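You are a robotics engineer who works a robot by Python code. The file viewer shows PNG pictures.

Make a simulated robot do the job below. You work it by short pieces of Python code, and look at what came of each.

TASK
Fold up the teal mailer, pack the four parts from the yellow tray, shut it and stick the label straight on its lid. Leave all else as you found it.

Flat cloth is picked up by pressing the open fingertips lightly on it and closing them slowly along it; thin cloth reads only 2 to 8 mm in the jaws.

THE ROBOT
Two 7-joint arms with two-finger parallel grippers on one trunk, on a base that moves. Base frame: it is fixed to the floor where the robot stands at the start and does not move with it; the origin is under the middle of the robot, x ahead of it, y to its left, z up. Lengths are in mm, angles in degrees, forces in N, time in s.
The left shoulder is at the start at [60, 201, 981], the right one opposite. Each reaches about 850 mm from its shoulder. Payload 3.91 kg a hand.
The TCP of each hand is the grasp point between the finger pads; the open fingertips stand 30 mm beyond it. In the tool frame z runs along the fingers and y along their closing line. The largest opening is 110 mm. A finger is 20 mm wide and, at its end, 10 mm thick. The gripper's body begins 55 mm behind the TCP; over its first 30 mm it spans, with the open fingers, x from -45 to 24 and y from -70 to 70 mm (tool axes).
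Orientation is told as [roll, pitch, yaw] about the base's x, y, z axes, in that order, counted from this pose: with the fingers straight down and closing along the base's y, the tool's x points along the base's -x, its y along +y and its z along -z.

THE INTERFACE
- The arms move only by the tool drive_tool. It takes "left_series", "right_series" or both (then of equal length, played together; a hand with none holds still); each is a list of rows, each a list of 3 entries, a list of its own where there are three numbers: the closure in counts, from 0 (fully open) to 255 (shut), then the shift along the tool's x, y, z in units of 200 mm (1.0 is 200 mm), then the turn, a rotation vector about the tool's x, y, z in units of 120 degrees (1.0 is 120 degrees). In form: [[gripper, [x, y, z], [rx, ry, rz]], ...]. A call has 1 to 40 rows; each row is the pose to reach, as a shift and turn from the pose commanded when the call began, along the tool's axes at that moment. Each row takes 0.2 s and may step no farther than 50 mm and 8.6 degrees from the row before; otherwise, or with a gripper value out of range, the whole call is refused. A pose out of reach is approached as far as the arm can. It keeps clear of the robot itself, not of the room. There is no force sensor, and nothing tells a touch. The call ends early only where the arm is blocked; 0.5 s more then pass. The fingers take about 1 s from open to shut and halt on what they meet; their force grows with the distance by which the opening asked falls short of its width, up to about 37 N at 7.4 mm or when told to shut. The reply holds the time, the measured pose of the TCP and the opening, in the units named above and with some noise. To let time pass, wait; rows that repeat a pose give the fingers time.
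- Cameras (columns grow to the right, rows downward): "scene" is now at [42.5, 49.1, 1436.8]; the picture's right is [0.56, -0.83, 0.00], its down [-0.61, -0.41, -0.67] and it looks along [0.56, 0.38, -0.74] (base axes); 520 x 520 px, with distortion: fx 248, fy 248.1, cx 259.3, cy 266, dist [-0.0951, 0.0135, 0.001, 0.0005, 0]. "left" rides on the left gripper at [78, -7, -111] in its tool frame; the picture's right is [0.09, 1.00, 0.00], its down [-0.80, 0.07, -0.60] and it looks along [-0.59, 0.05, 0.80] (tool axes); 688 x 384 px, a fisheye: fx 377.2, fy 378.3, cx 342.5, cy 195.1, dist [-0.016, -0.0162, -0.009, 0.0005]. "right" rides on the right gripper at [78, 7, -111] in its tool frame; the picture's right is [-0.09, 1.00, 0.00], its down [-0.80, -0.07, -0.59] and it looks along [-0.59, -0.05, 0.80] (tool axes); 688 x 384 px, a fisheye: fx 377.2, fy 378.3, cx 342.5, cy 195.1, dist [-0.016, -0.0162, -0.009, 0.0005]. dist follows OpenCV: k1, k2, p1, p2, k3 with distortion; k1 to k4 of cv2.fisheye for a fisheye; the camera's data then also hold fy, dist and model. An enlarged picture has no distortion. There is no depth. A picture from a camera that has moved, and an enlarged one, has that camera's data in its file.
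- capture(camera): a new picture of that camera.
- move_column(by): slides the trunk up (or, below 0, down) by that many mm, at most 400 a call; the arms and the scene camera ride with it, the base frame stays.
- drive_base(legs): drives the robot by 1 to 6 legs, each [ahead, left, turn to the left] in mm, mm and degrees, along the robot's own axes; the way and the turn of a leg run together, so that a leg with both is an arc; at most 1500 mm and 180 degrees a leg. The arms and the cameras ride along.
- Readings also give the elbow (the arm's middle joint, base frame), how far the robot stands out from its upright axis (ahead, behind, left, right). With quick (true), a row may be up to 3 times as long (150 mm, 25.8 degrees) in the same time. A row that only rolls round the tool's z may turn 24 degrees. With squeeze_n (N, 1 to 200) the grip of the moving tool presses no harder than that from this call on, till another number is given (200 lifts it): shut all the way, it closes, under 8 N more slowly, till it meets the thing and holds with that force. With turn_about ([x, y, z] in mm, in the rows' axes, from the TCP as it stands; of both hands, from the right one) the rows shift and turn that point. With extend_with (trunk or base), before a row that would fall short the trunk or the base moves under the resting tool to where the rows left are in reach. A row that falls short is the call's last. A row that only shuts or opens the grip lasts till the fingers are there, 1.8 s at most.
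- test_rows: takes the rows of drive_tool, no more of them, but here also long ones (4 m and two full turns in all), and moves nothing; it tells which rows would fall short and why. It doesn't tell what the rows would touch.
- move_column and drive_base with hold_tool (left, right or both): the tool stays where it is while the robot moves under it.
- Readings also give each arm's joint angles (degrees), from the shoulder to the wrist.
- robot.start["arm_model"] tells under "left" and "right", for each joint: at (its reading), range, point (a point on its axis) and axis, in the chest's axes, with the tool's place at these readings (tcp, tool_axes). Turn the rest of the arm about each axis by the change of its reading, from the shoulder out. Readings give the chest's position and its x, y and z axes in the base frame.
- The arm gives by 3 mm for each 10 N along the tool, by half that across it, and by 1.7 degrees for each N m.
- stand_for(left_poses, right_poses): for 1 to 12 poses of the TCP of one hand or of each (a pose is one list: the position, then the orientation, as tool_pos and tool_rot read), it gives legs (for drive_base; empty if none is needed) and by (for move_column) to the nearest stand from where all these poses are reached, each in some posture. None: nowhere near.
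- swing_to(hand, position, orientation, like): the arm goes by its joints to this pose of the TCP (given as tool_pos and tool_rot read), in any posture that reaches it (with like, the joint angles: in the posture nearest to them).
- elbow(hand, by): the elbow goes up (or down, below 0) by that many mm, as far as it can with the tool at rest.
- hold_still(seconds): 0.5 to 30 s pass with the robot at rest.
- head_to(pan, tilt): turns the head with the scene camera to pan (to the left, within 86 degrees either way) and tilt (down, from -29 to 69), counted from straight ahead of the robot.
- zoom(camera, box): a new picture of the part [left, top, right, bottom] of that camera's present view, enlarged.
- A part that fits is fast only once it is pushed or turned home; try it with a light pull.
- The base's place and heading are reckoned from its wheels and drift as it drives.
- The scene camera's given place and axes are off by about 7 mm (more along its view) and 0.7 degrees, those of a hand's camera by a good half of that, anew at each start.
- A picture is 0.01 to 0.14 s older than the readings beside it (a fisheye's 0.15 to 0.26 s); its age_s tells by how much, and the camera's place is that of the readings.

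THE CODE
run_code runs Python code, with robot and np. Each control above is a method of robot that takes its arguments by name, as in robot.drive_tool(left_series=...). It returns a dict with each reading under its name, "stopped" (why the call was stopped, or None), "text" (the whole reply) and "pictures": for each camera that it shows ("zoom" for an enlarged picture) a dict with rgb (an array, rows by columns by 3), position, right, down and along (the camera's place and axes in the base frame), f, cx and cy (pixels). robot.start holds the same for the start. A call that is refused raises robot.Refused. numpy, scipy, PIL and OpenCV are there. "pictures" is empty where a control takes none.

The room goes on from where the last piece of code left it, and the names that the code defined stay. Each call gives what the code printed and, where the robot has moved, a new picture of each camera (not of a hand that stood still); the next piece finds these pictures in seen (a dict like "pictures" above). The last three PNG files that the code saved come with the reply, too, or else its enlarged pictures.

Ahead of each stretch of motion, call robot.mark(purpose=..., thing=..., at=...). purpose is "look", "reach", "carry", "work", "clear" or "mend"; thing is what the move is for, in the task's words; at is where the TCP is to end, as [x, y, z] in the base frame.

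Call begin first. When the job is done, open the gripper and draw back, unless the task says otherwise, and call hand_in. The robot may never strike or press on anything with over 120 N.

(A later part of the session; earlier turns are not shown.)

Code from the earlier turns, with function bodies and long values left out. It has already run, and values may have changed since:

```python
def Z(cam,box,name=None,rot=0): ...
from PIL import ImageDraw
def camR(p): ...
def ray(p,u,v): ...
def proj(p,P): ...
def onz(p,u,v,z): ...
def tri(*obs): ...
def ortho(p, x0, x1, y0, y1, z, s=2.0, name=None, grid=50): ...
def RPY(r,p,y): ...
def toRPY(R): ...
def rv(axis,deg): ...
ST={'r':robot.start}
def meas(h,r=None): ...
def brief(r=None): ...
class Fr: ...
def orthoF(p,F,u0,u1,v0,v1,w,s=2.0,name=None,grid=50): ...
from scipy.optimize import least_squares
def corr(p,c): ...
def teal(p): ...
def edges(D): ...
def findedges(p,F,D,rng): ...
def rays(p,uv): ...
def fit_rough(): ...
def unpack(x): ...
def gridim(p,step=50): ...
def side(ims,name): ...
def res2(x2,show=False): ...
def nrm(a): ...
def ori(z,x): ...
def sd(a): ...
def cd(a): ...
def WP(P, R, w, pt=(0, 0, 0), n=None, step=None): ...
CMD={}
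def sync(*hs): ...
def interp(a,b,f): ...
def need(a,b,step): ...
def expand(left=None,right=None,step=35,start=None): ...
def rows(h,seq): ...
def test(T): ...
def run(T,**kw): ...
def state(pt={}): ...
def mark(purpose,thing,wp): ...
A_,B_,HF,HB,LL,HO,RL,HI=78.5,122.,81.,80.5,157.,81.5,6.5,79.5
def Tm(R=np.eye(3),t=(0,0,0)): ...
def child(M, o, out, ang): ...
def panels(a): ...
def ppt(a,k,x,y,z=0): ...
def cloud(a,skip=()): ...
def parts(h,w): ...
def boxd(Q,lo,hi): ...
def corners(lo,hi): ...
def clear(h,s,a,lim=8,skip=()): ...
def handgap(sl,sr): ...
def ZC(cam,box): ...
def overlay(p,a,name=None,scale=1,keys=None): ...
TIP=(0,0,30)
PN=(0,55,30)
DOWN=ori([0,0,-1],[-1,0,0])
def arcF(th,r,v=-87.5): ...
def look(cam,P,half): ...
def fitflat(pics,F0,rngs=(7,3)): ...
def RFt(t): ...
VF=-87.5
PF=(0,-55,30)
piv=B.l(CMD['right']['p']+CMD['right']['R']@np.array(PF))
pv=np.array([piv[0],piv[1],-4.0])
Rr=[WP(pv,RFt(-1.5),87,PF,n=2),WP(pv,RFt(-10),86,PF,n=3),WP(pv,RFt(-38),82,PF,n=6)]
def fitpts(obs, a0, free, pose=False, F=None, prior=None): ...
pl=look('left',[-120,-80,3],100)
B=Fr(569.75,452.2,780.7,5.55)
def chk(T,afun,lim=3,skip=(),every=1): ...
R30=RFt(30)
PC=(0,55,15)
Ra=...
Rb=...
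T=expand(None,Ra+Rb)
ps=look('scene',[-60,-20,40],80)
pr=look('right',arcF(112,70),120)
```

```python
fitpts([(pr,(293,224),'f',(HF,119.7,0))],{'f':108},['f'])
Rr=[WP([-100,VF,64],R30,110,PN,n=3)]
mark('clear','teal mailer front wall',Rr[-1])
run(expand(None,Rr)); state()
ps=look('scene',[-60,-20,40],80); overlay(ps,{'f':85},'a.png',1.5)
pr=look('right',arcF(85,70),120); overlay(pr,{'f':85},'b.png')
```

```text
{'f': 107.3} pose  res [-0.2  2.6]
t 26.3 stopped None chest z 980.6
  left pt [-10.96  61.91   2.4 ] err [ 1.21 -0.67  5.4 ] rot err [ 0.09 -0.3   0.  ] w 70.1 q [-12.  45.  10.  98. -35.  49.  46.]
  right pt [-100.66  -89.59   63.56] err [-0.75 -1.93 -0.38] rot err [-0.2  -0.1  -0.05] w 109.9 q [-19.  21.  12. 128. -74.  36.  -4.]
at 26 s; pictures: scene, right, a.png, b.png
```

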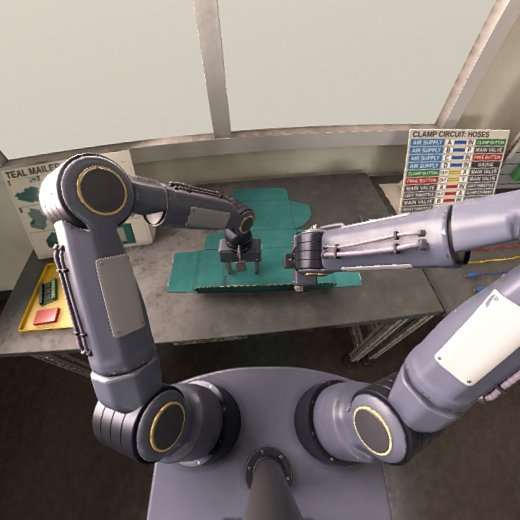

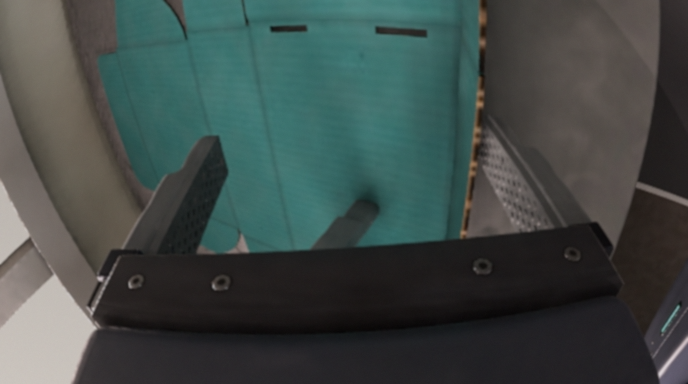

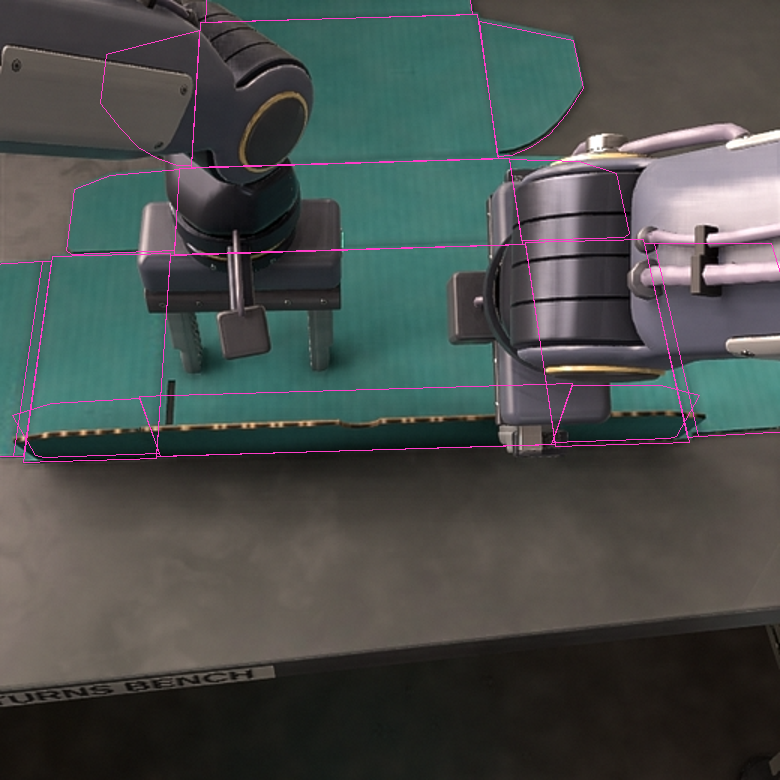

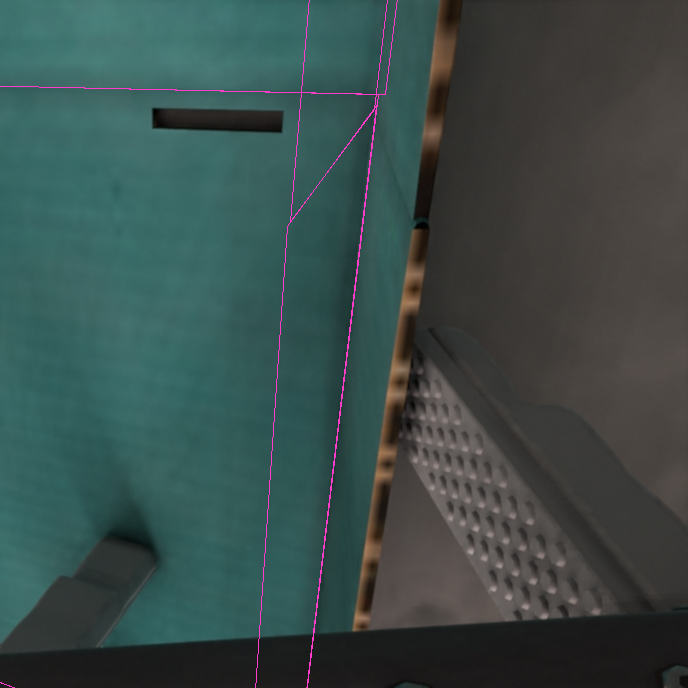

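```python
fitpts([(pr,(421,226),'f',(HF,119.7,0))],{'f':70},['f'])
Rr=[WP([-128,VF,54],R30,110,PN,n=2)]
mark('clear','teal mailer front wall',Rr[-1])
run(expand(None,Rr)); state()
pr=look('right',arcF(60,70),120); overlay(pr,{'f':65},'b.png')
```

```text
{'f': 71.6} pose  res [0.  0.5]
t 27.0 stopped None chest z 980.6
  left pt [-10.96  61.91   2.4 ] err [ 1.21 -0.67  5.4 ] rot err [ 0.09 -0.3   0.  ] w 70.1 q [-12.  45.  10.  98. -35.  49.  46.]
  right pt [-127.86  -88.35   53.66] err [ 0.04 -0.69 -0.28] rot err [-0.2  -0.1  -0.05] w 109.8 q [-22.  20.  11. 133. -78.  35.   4.]
at 27 s; pictures: scene, right, b.png
```

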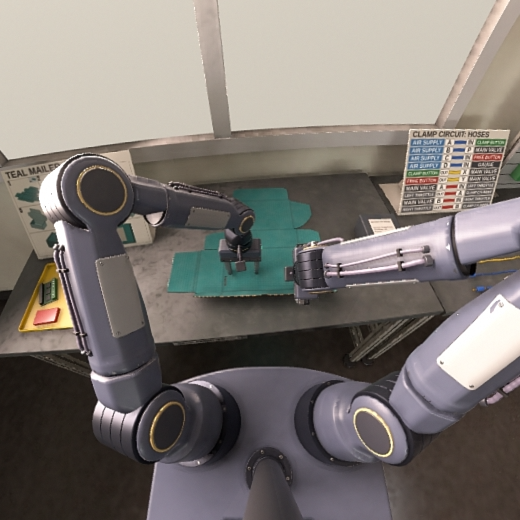

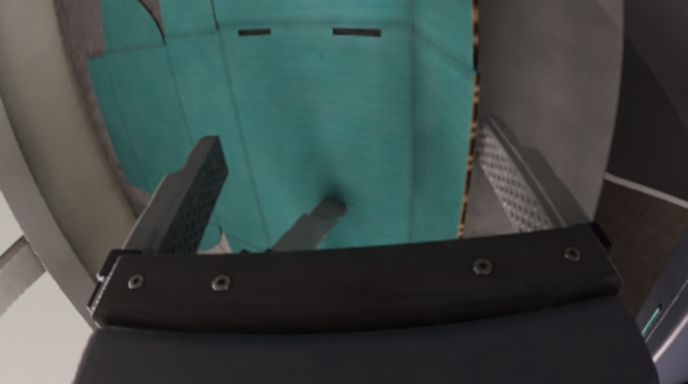

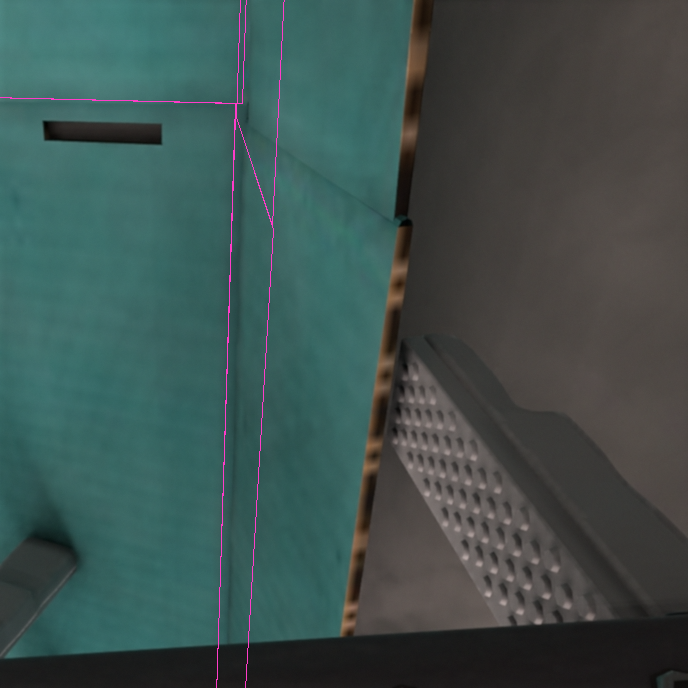

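```python
a,_=fitpts([(pr,(404,222),'f',(HF,119.7,0))],{'f':50},['f'])
print(clear('right',dict(p=meas('right')[0],R=meas('right')[1],w=110),a))
pr=look('right',arcF(50,75),35); overlay(pr,a,'b.png')
ps=look('scene',[-130,-60,55],35); overlay(ps,a,'a.png',1.5)
```

```text
{'f': 51.3} pose  res [-0.1 -0.7]
[('f+', 'f', 2.9)]
at 27 s; pictures: b.png, a.png
```

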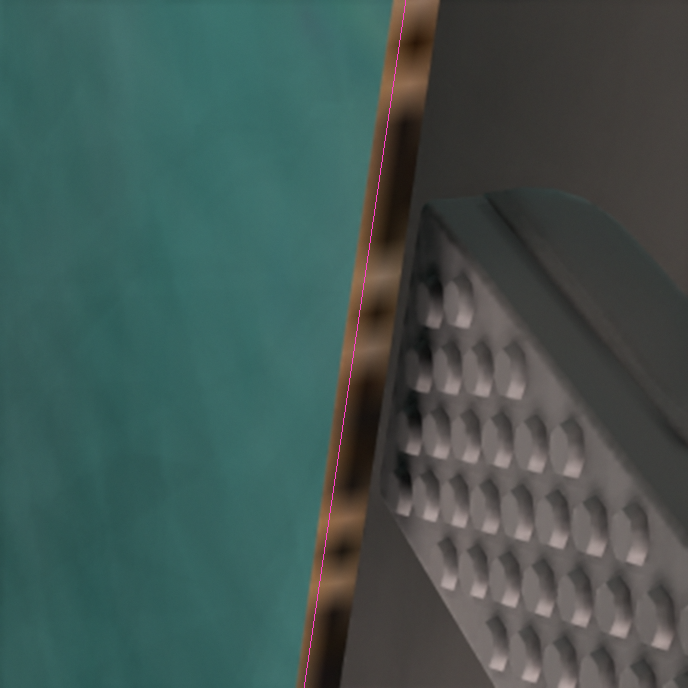

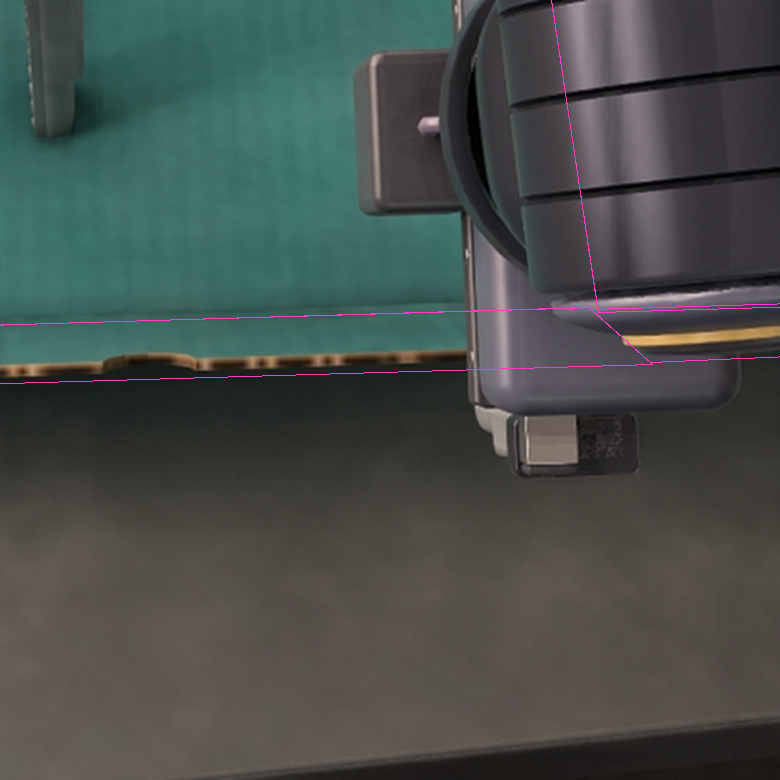

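```python
def pushF(th,r,tilt=30,v=None,w=110):
    # near fingertip on the outer face of the front wall at angle th
    R=RFt(tilt); n=np.array([-sd(th),0,-cd(th)])
    P=np.array(arcF(th,r,VF if v is None else v))+1.2*n
    back=R@np.array([0,8.0,0]); P=P+max(0,-(back@n))*n
    return WP(P,R,w,PN)
L=[WP([-10,62.5,12],DOWN,70,TIP),WP([30,64,12],DOWN,70,TIP),WP([30,64,-2.5],DOWN,70,TIP,n=2)]
mark('reach','teal mailer base',L[-1])
run(expand(L,None))
Rr=[pushF(t,68) for t in(54,66,78,90,102,114,126,138,150)]
mark('work','teal mailer front wall',Rr[-1])
run(expand(None,Rr)); state()
pr=look('right',arcF(150,70),140); overlay(pr,{'f':150},'b.png')
```

```text
t 30.6 stopped None chest z 980.7
  left pt [29.99 64.01  2.7 ] err [-0.12  0.01  5.2 ] rot err [-0.   -0.2  -0.05] w 69.8 q [-11.  50.   9.  89. -33.  53.  42.]
  right pt [-24.35 -88.94  41.96] err [-3.12 -1.32  4.78] rot err [-0.1   1.1   0.05] w 109.2 q [-15.  32.   9. 114. -72.  33. -13.]
at 31 s; pictures: scene, right, left, b.png
```

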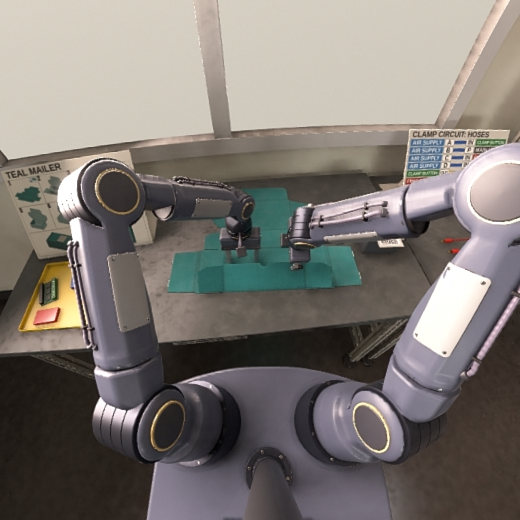

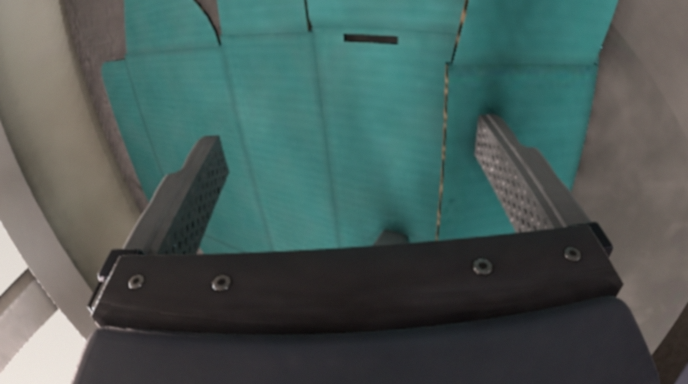

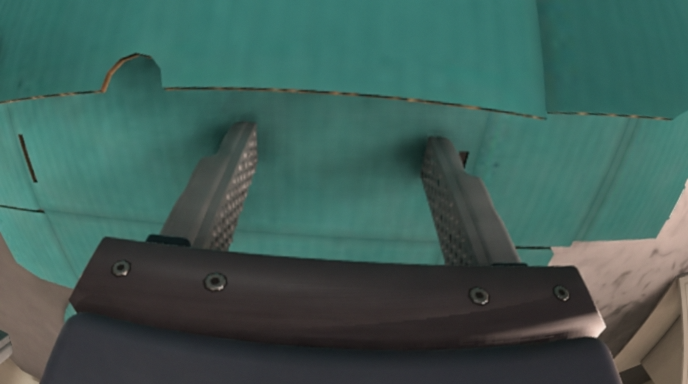

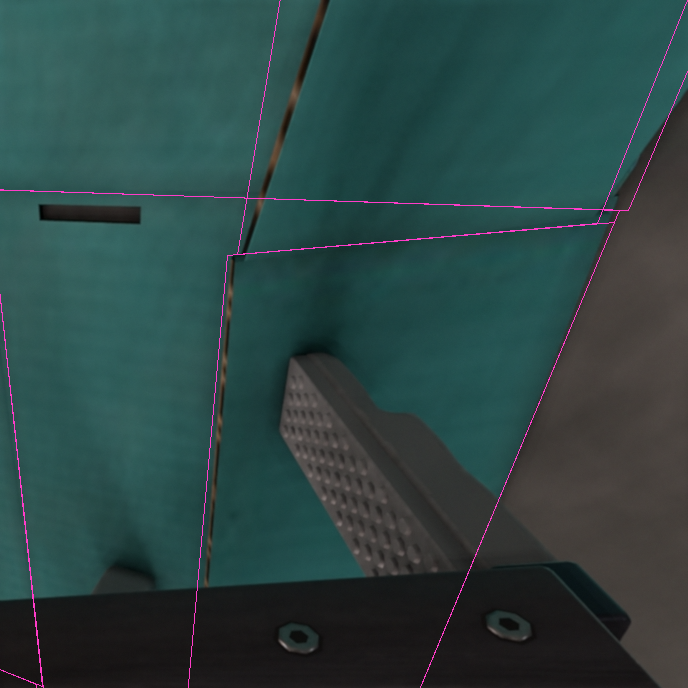

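```python
ps=look('scene',[-50,0,20],85); overlay(ps,{'f':144},'a.png',2)
pl=look('left',[-30,130,30],150); overlay(pl,{'f':144},'b.png',1.5)
pr2=look('right',[-60,-140,20],120); overlay(pr2,{'f':144},'c.png',1.5)
fitpts([(pr,(233,256),'f',(HF,119.7,0))],{'f':145},['f'])
```

```text
{'f': 148.4} pose  res [-0.5  0.5]
at 31 s; pictures: a.png, b.png, c.png
```

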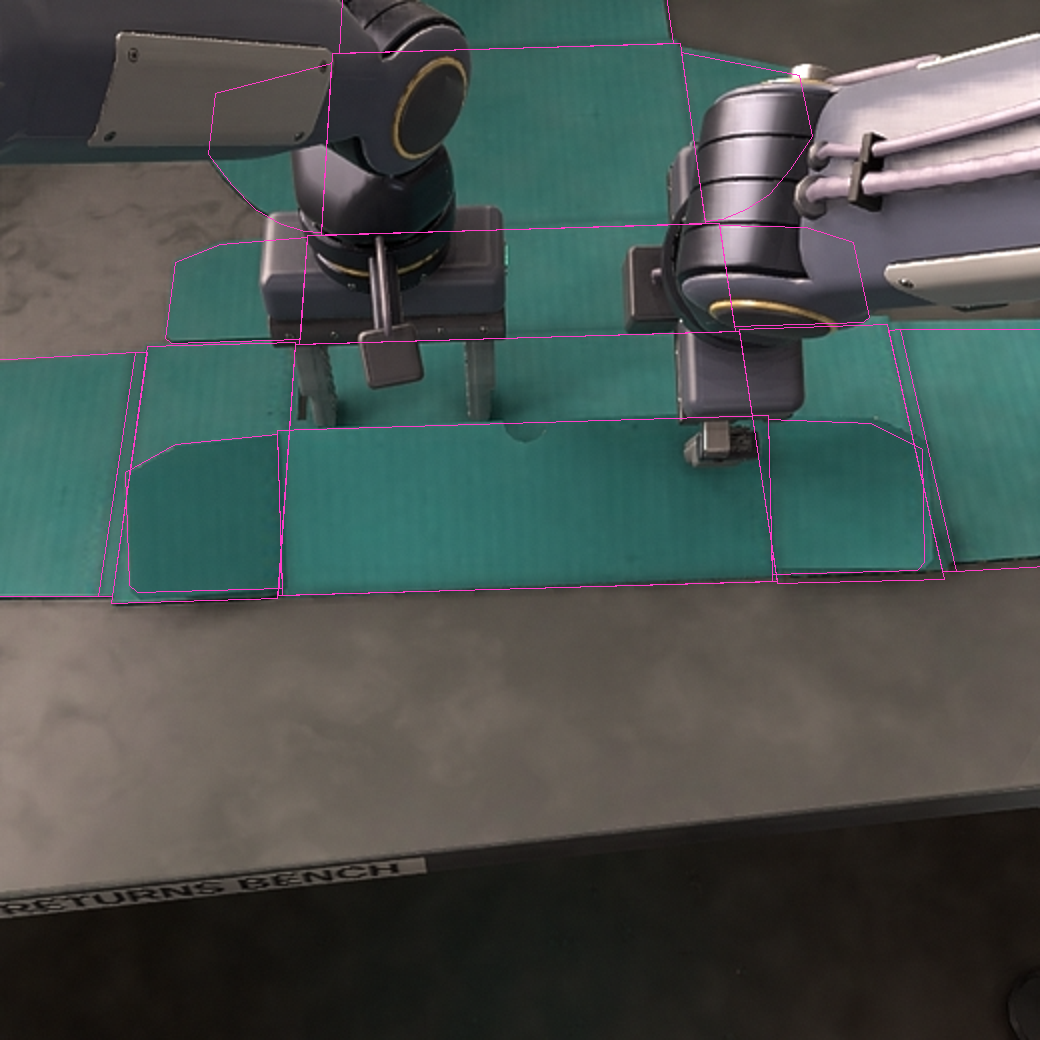

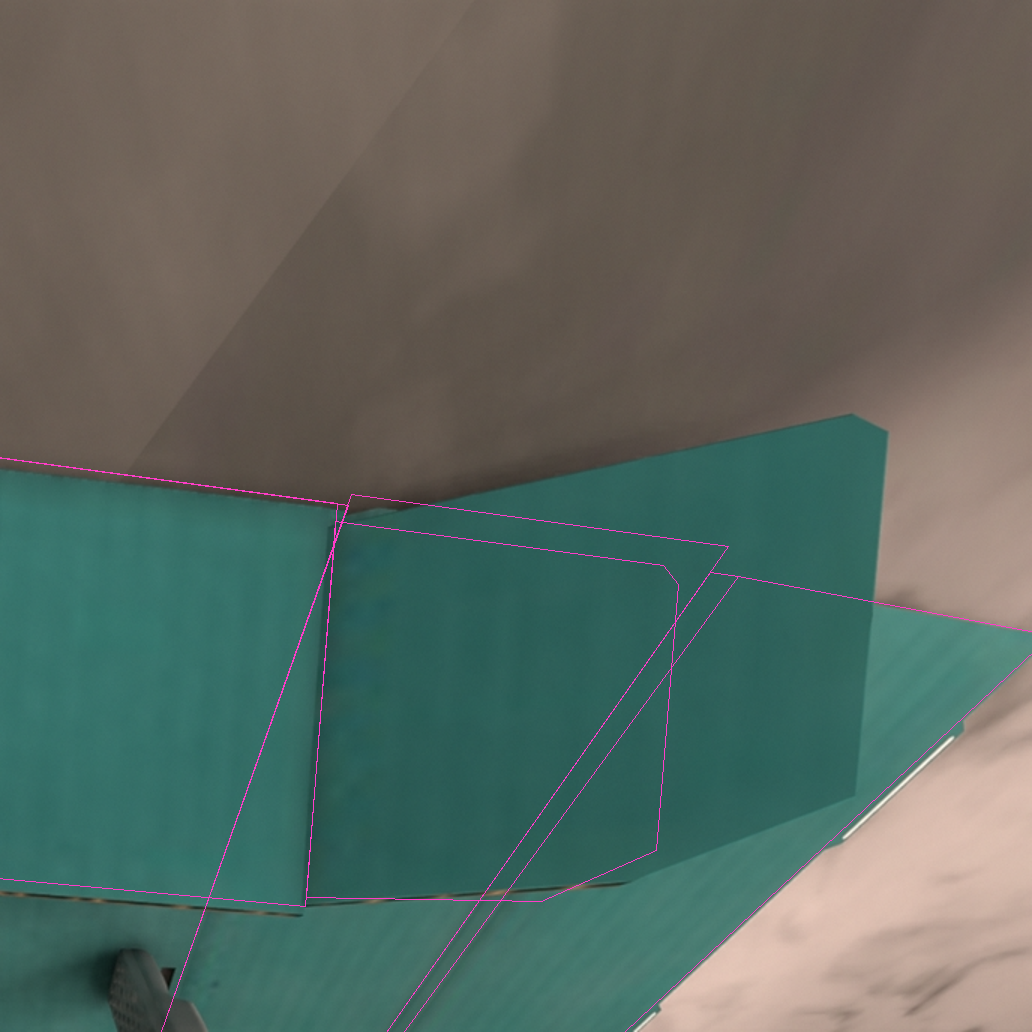

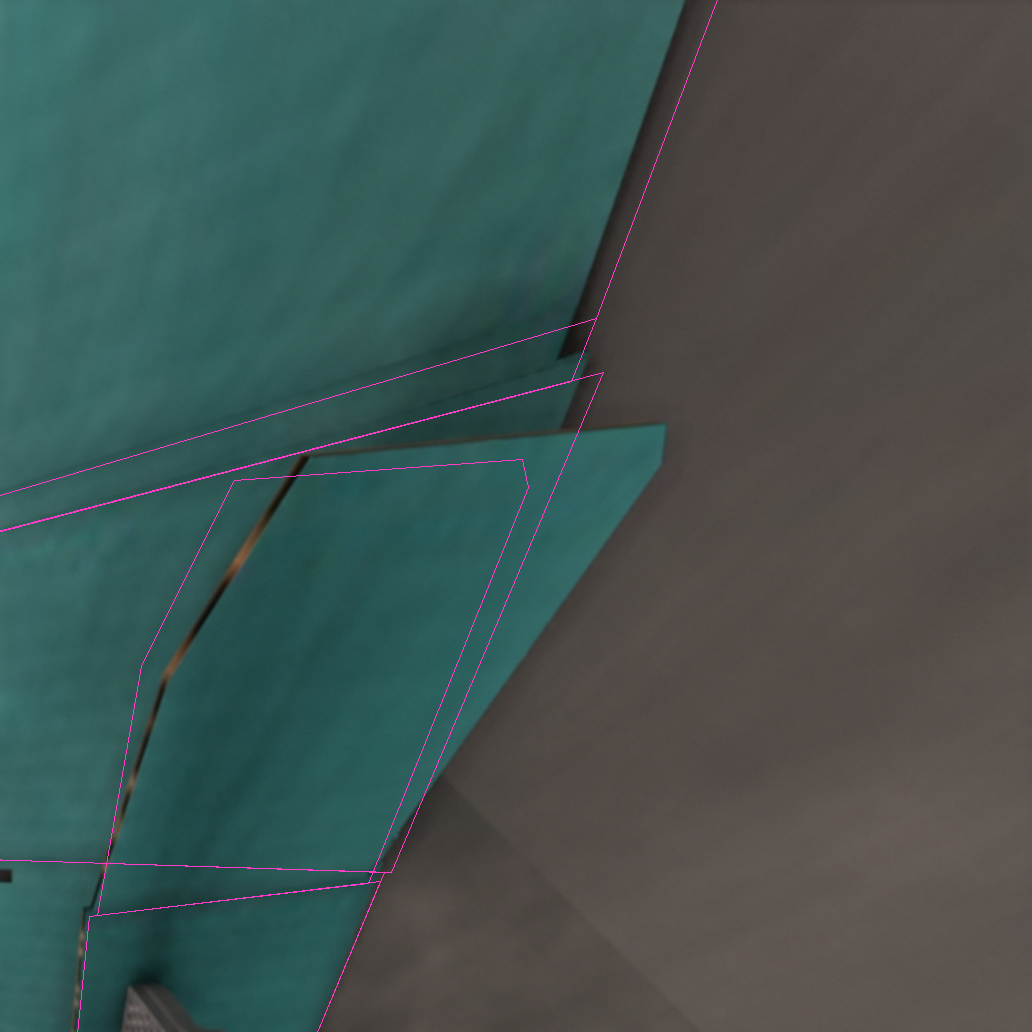

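```python
a,G=fitpts([(pl,(302/1.5,914/1.5),'f',(HF,-119.7,0)),(pl,(856/1.5,797/1.5),'efL',(74.6,62.5,0)),(pl,(888/1.5,432/1.5),'efL',(74.6,7,0)),
 (pr2,(85/1.5,910/1.5),'f',(HF,119.7,0)),(pr2,(305/1.5,456/1.5),'efR',(74.6,-62.5,0)),(pr2,(666/1.5,425/1.5),'efR',(74.6,-7,0)),(pr2,(585/1.5,352/1.5),'oR',(HO,-80,1.5)),(pl,(963/1.5,719/1.5),'iL',(HI,28,1.5))],{'f':146,'efL':-20,'efR':-15},['f','efL','efR'],pose=True)
Rr=[pushF(t,68) for t in(136,120,104,88,74,62)]
mark('clear','teal mailer front wall',Rr[-1])
run(expand(None,Rr)); state()
pr=look('right',arcF(75,70,-120),140); overlay(pr,{'f':72},'b.png')
ps=look('scene',[-50,0,20],85); overlay(ps,{'f':72},'a.png',2)
```

```text
{'f': 145.9, 'efL': -9.2, 'efR': -20.9} pose [-9.18  2.29  3.63] res [ 10.  -21.3  -1.  -35.3  -0.6 -39.5   1.9   3.   -2.3   4.3   0.4  -4.3  -0.3   1.   -1.1   5.5]
t 32.9 stopped None chest z 981.5
  left pt [30.03 64.    2.7 ] err [-0.02  0.    5.2 ] rot err [-0.   -0.1  -0.05] w 69.8 q [-11.  50.   9.  89. -33.  53.  42.]
  right pt [-111.91  -88.61   61.72] err [-0.42 -0.95  0.74] rot err [-0.2   0.   -0.05] w 109.8 q [-21.  20.  11. 130. -75.  35.  -1.]
at 33 s; pictures: scene, right, b.png, a.png
```

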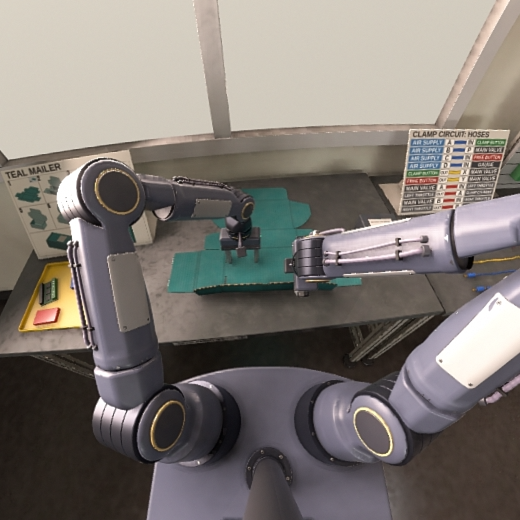

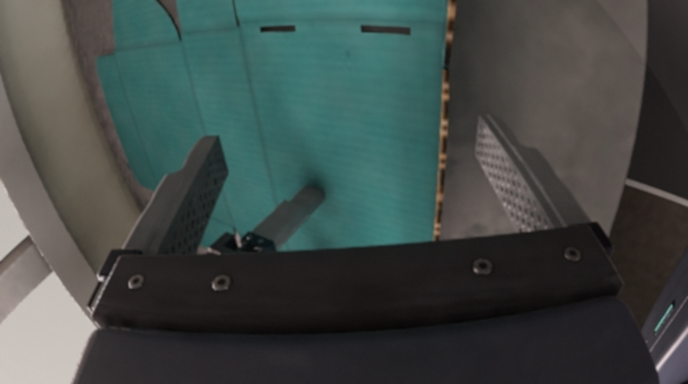

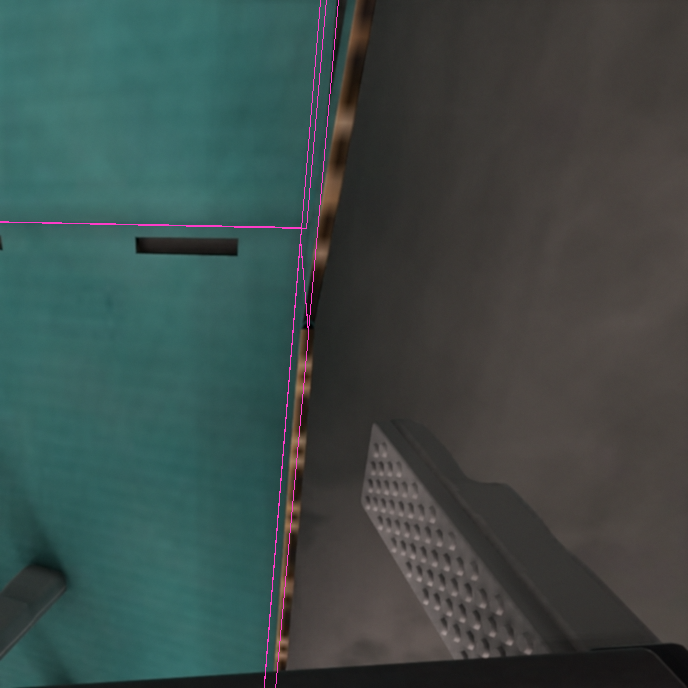

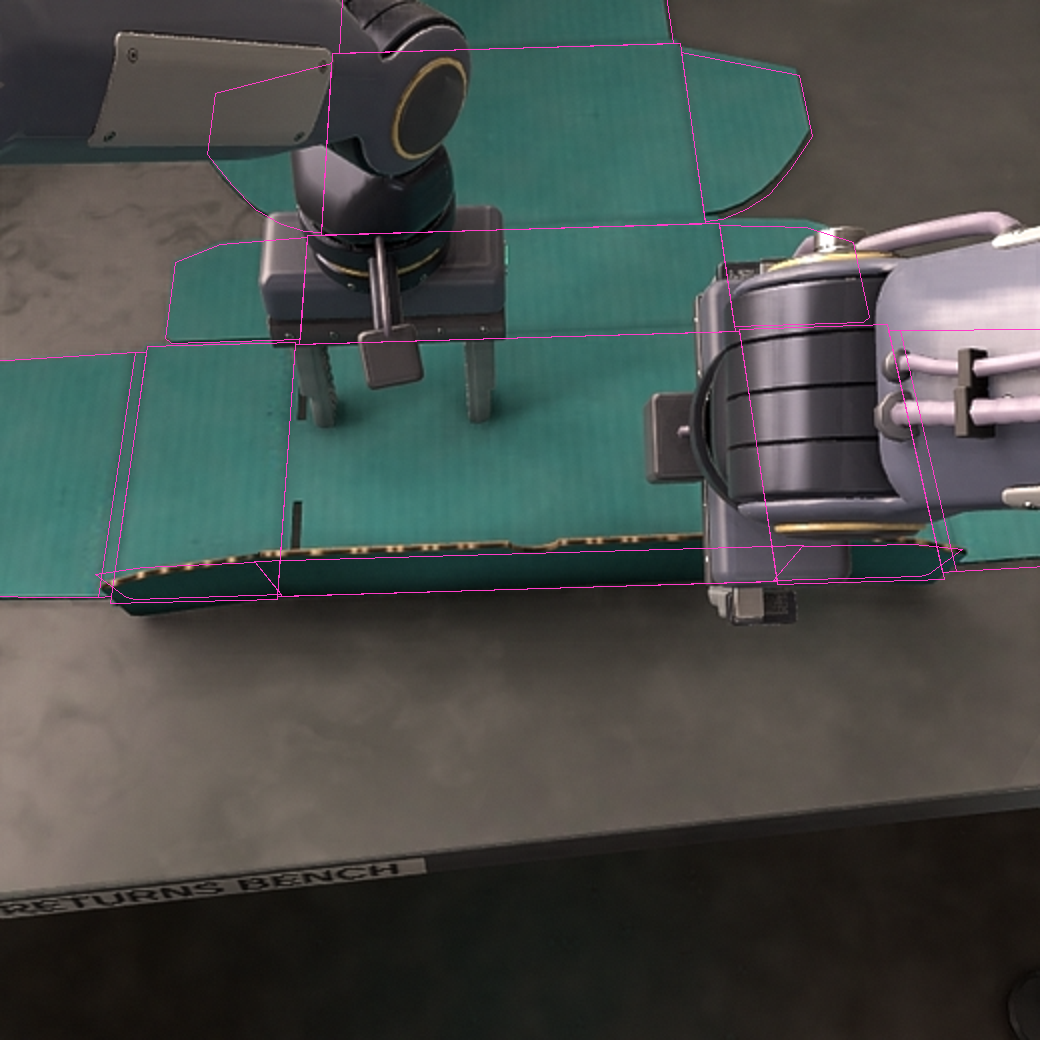

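```python
def refit(box=[160,150,370,360]):
    global B
    x,n,e=fitflat([ZC('scene',box)],B); B=Fr(x[0]-0.7,x[1]+1.1,780.7,x[2]+0.02); print('blank',B.o,B.yaw,n,round(e,2))
refit()
a,_=fitpts([(pr,(307,326),'f',(HF,119.7,0)),(ps,(262/2,553/2),'f',(HF,-119.7,0)),(ps,(103/2,588/2),'efL',(74.6,62.5,0)),(ps,(133/2,615/2),'efL',(71,3.5,0)),(ps,(963/2,552/2),'efR',(74.6,-62.5,0))],{'f':74,'efL':-12,'efR':-6},['f','efL','efR'])
a2,_=fitpts([(pl,(302/1.5,914/1.5),'f',(HF,-119.7,0)),(pl,(856/1.5,797/1.5),'efL',(74.6,62.5,0)),(pl,(888/1.5,432/1.5),'efL',(74.6,7,0)),
 (pr2,(85/1.5,910/1.5),'f',(HF,119.7,0)),(pr2,(305/1.5,456/1.5),'efR',(74.6,-62.5,0)),(pr2,(666/1.5,425/1.5),'efR',(74.6,-7,0))],{'f':146,'efL':-40,'efR':-25},['f','efL','efR'])
p=look('left',[-78,122,5],45); overlay(p,a,'a.png',1.5)
p=look('right',[-78,-122,5],45); overlay(p,a,'b.png',1.5)
```

```text
blank [571.36 452.24 780.7 ] 6.300782225069464 66 0.1
{'f': 73.5, 'efL': -5.7, 'efR': -5.2} pose  res [-5.3 -0.1 -1.9  1.3 -2.3  0.4  2.3 -0.4  0.4 -0. ]
{'f': 144.5, 'efL': -19.7, 'efR': -22.2} pose  res [-0.1 -1.6 -0.6 -3.7 -0.9 -2.8 -2.4  1.   0.4  2.3 -0.5  2.3]
at 33 s; pictures: a.png, b.png
```

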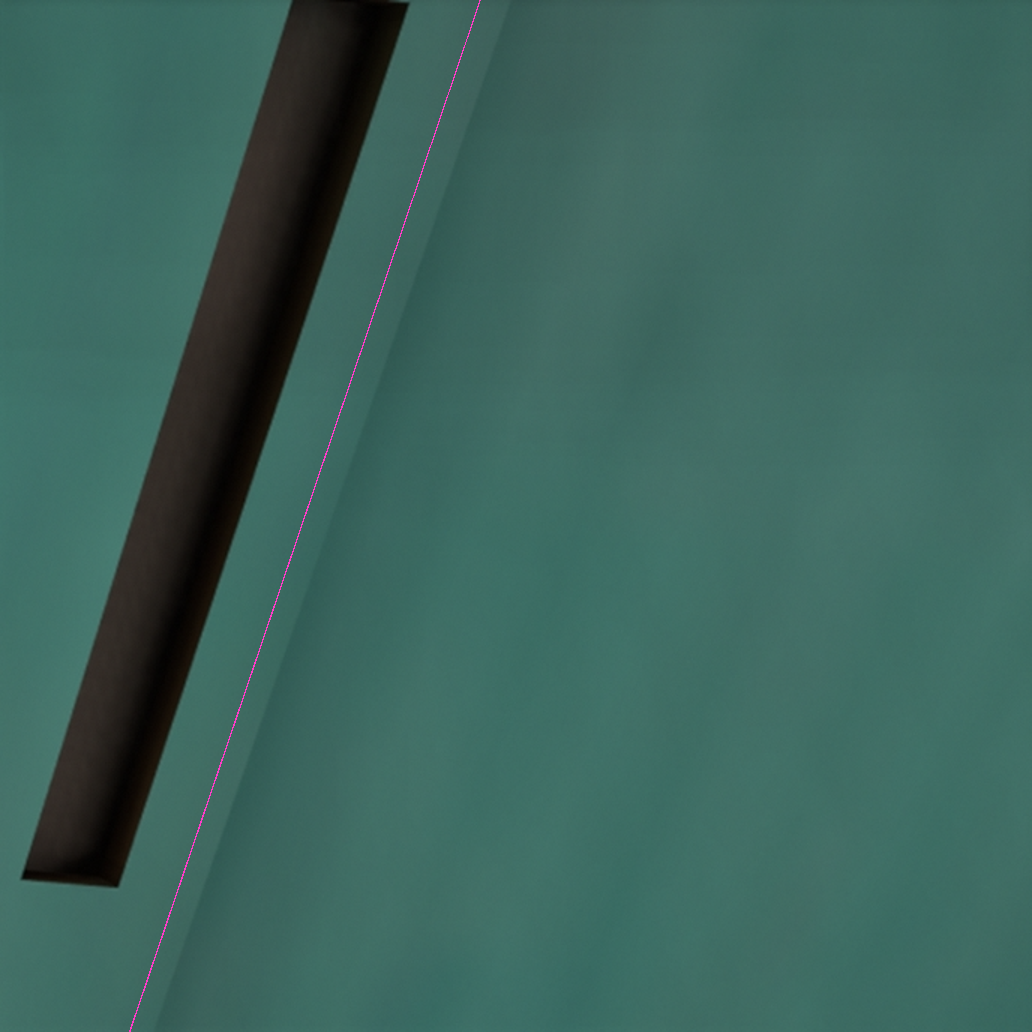

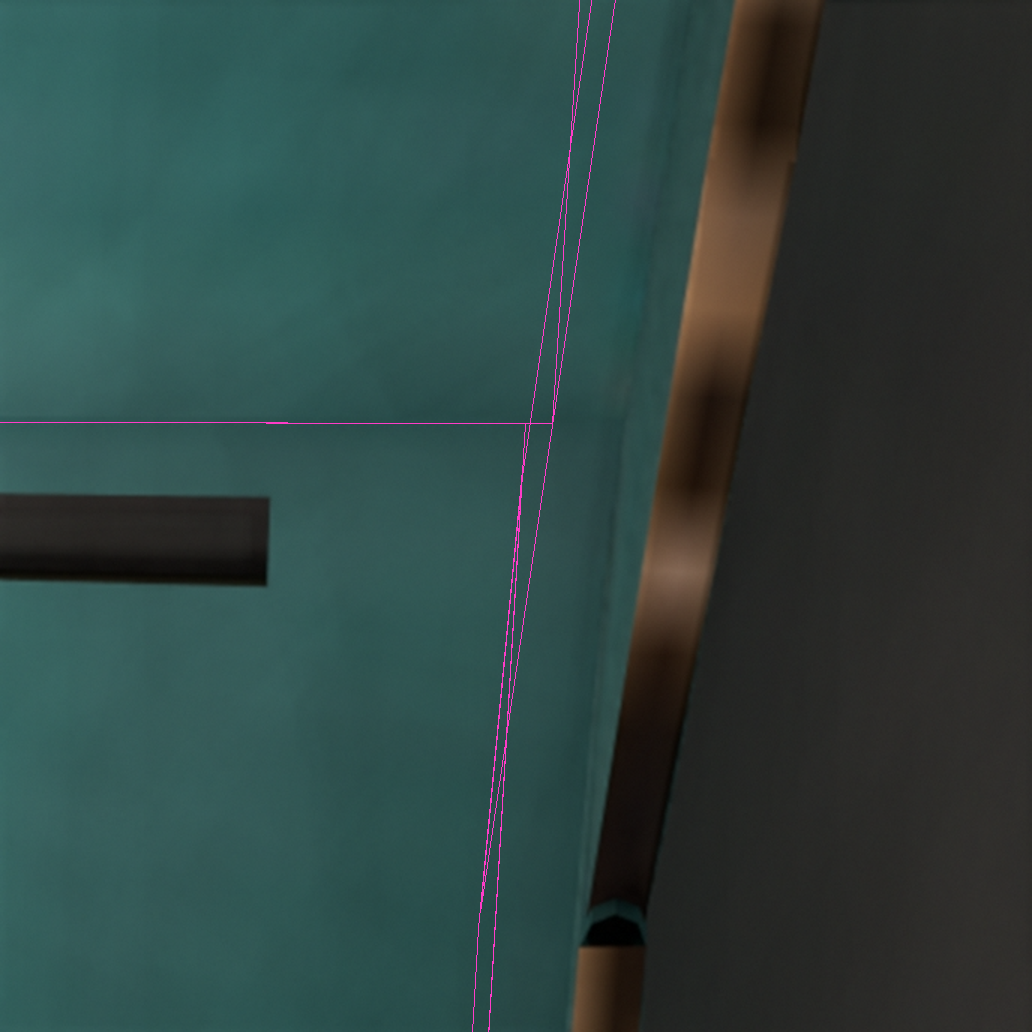

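```python
def slots(im,p,scale,F=None):
    d=ImageDraw.Draw(im)
    for su in(42,-42):
        for sv in(116.3,-116.3):
            W=(F or B).w([[su+i*16,sv+j*2.1,2.7] for i,j in((1,1),(1,-1),(-1,-1),(-1,1),(1,1))])
            if ((W-p['position'])@p['along']).min()>10: d.line([tuple(q) for q in (proj(p,W)+.5)*scale-.5],fill='yellow')
    return im
ps=ZC('scene',[160,170,370,330]); slots(overlay(ps,a,None,2),ps,2).save('a.png')
pr=look('right',[0,-120,5],220); slots(overlay(pr,a,None,1.5),pr,1.5).save('b.png')
pl=look('left',[0,60,5],300); slots(overlay(pl,a,None,1.5),pl,1.5).save('c.png')
print(ST['r']['text'])
```

```text
clock: 32.9
left_tool_pos: [593.4, 518.8, 813.4]
left_tool_rot: [0.0, -0.1, 5.5]
left_width: 69.8
left_joint angles: [-11.1, 49.5, 9.4, 88.9, -33.4, 53.4, 41.9]
left_elbow: [389.8, 668.8, 1203.1]
right_tool_pos: [499.4, 356.5, 895.9]
right_tool_rot: [-30.0, 0.2, 95.5]
right_width: 109.8
right_joint angles: [-20.8, 20.3, 10.8, 129.7, -74.7, 35.3, -1.0]
right_elbow: [284.5, 154.9, 1292.4]
right joints allow a turn about the tool's z of: [300.0, -170.0]
trunk travel left (down, up): [-425.0, 165.0]
robot x, y, heading: [95.3, 414.8, 4.1]
stands out: [560.0, 287.0, 298.0, 345.0]
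chest position: [95.1, 414.3, 981.5]
chest axes: [[0.9974, 0.0718, -0.0011], [-0.0718, 0.9974, 0.0001], [0.0011, -0.0001, 1.0]]
head pan, tilt: [0.1, 55.0]
at 33 s; pictures: a.png, b.png, c.png
```

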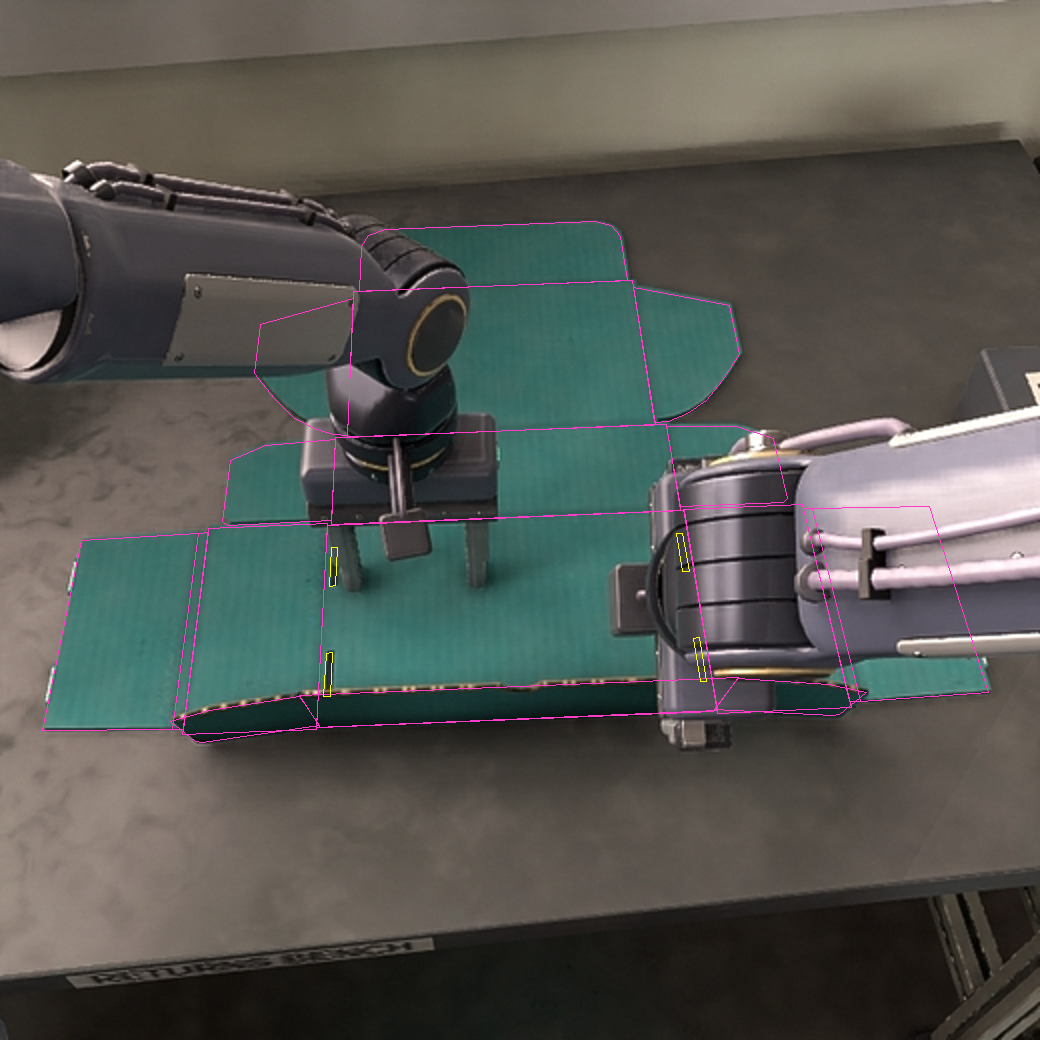

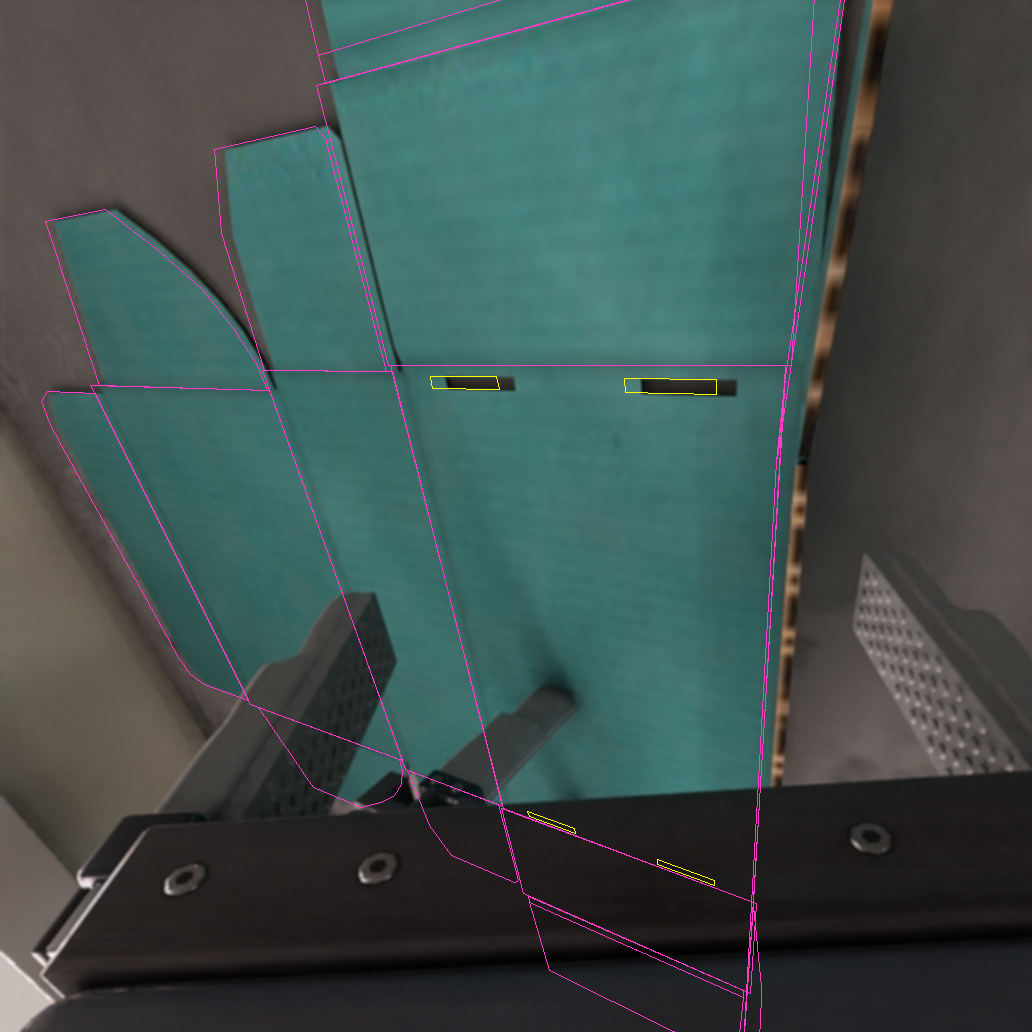

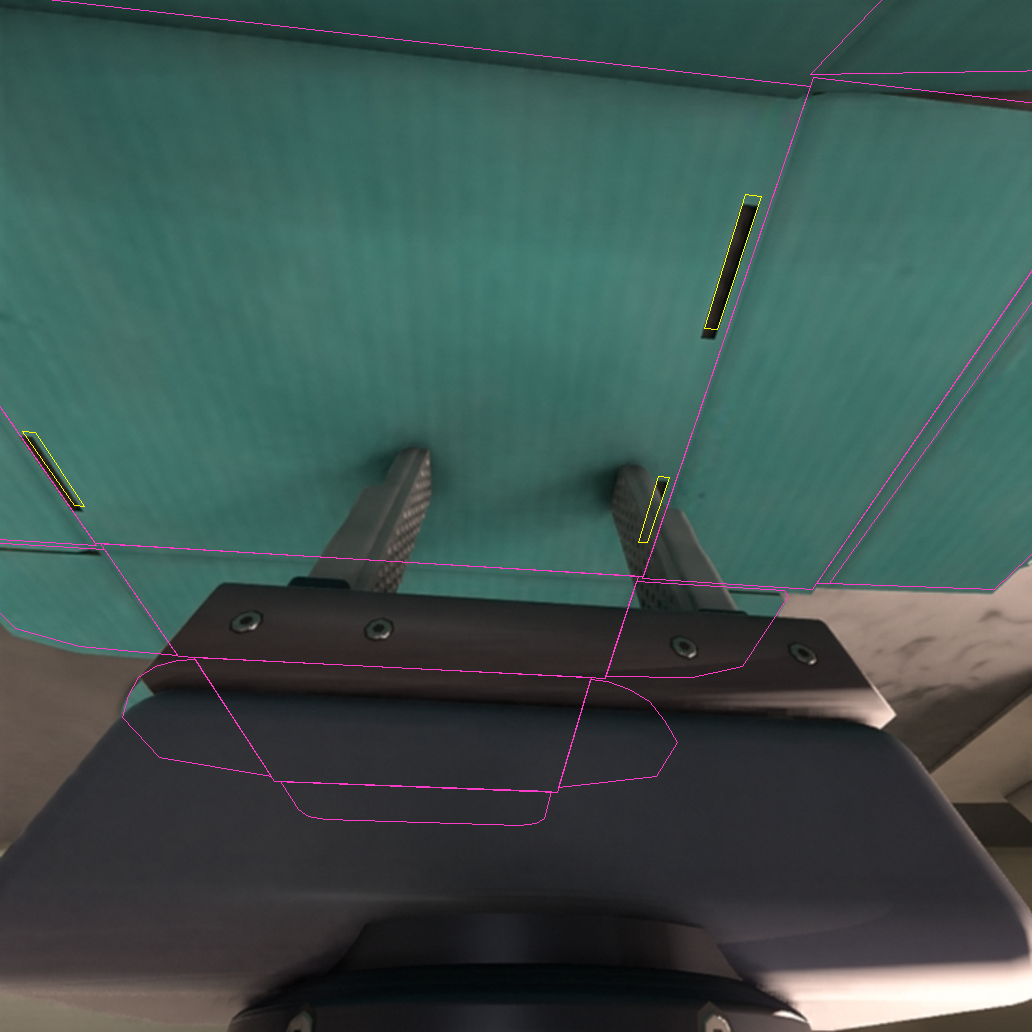

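```python
def settle(t=0.5): ST['r']=robot.hold_still(seconds=t)
settle(); state()
pr=look('right',[0,-120,5],220); slots(overlay(pr,a,None,1.5),pr,1.5).save('b.png')
```

```text
t 33.4 stopped None chest z 981.5
  left pt [29.26 63.74  2.7 ] err [-0.02  0.    5.2 ] rot err [-0.   -0.1  -0.05] w 69.8 q [-11.  50.   9.  89. -33.  53.  42.]
  right pt [-114.46  -87.09   61.58] err [-0.14 -0.97  0.54] rot err [-0.2   0.1   0.05] w 109.8 q [-21.  20.  11. 130. -74.  35.  -1.]
at 33 s; pictures: scene, b.png
```

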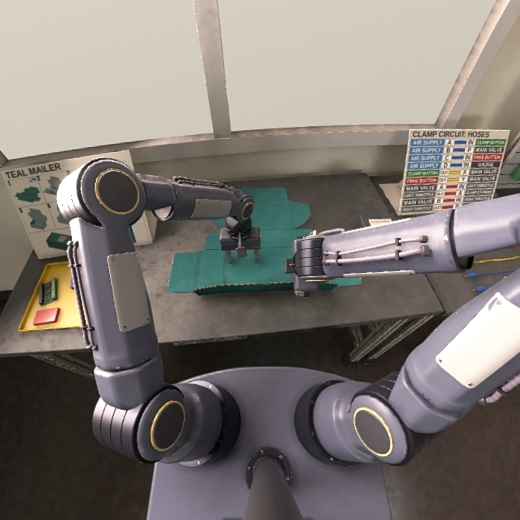

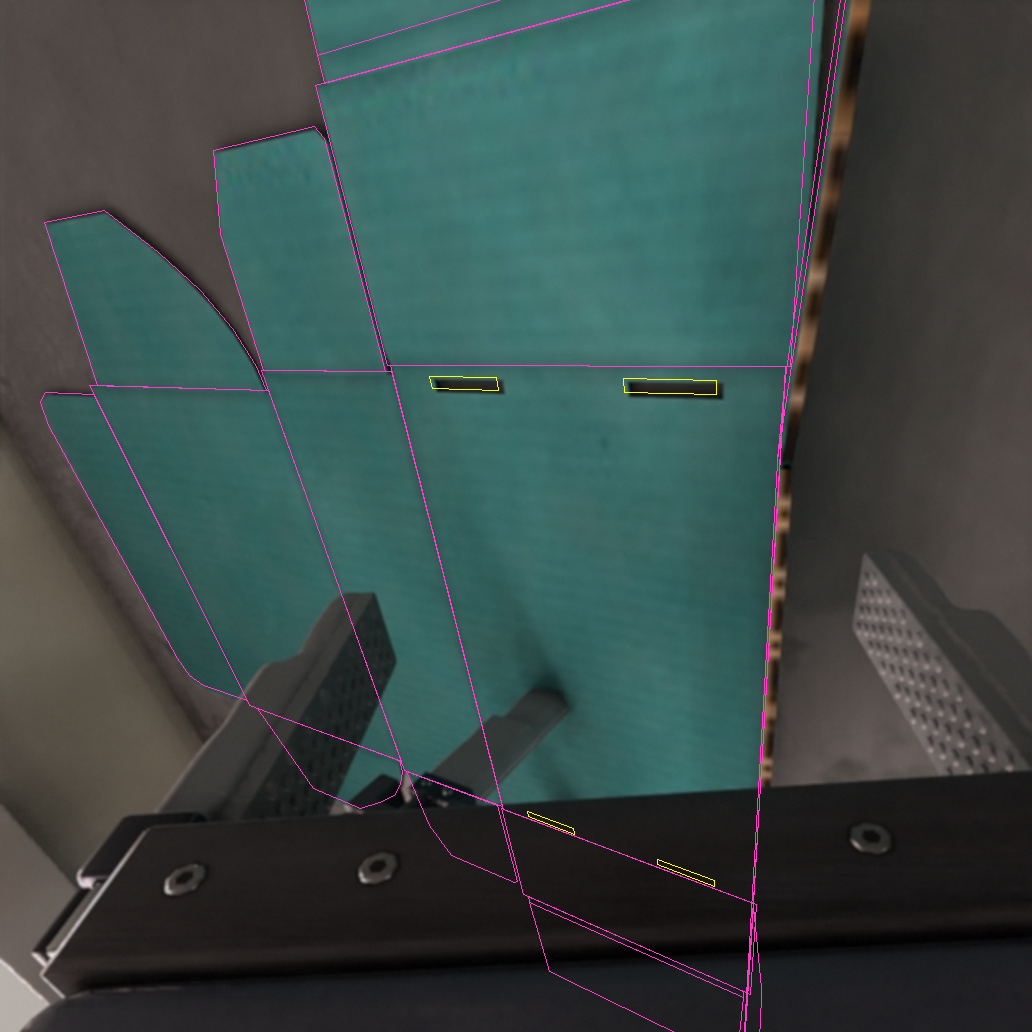

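```python
Rr=[pushF(t,69) for t in(76,92,108,124,138,150,157,163)]
mark('work','teal mailer front wall',Rr[-1])
run(expand(None,Rr)); state()
ps=look('scene',[-50,0,20],85); overlay(ps,{'f':157,'efL':-30,'efR':-30},'a.png',2)
pr=look('right',[-50,-120,20],170); overlay(pr,{'f':157,'efL':-30,'efR':-30},'b.png',1.5)
```

```text
t 35.5 stopped None chest z 980.8
  left pt [29.27 63.75  2.7 ] err [-0.12  0.01  5.2 ] rot err [-0.   -0.3  -0.05] w 69.8 q [-11.  50.   9.  89. -34.  53.  42.]
  right pt [-18.88 -88.68  33.37] err [-3.82 -0.97  7.78] rot err [-0.3   1.8  -0.11] w 108.4 q [-14.  34.   8. 112. -71.  32. -15.]
at 36 s; pictures: scene, right, a.png, b.png
```

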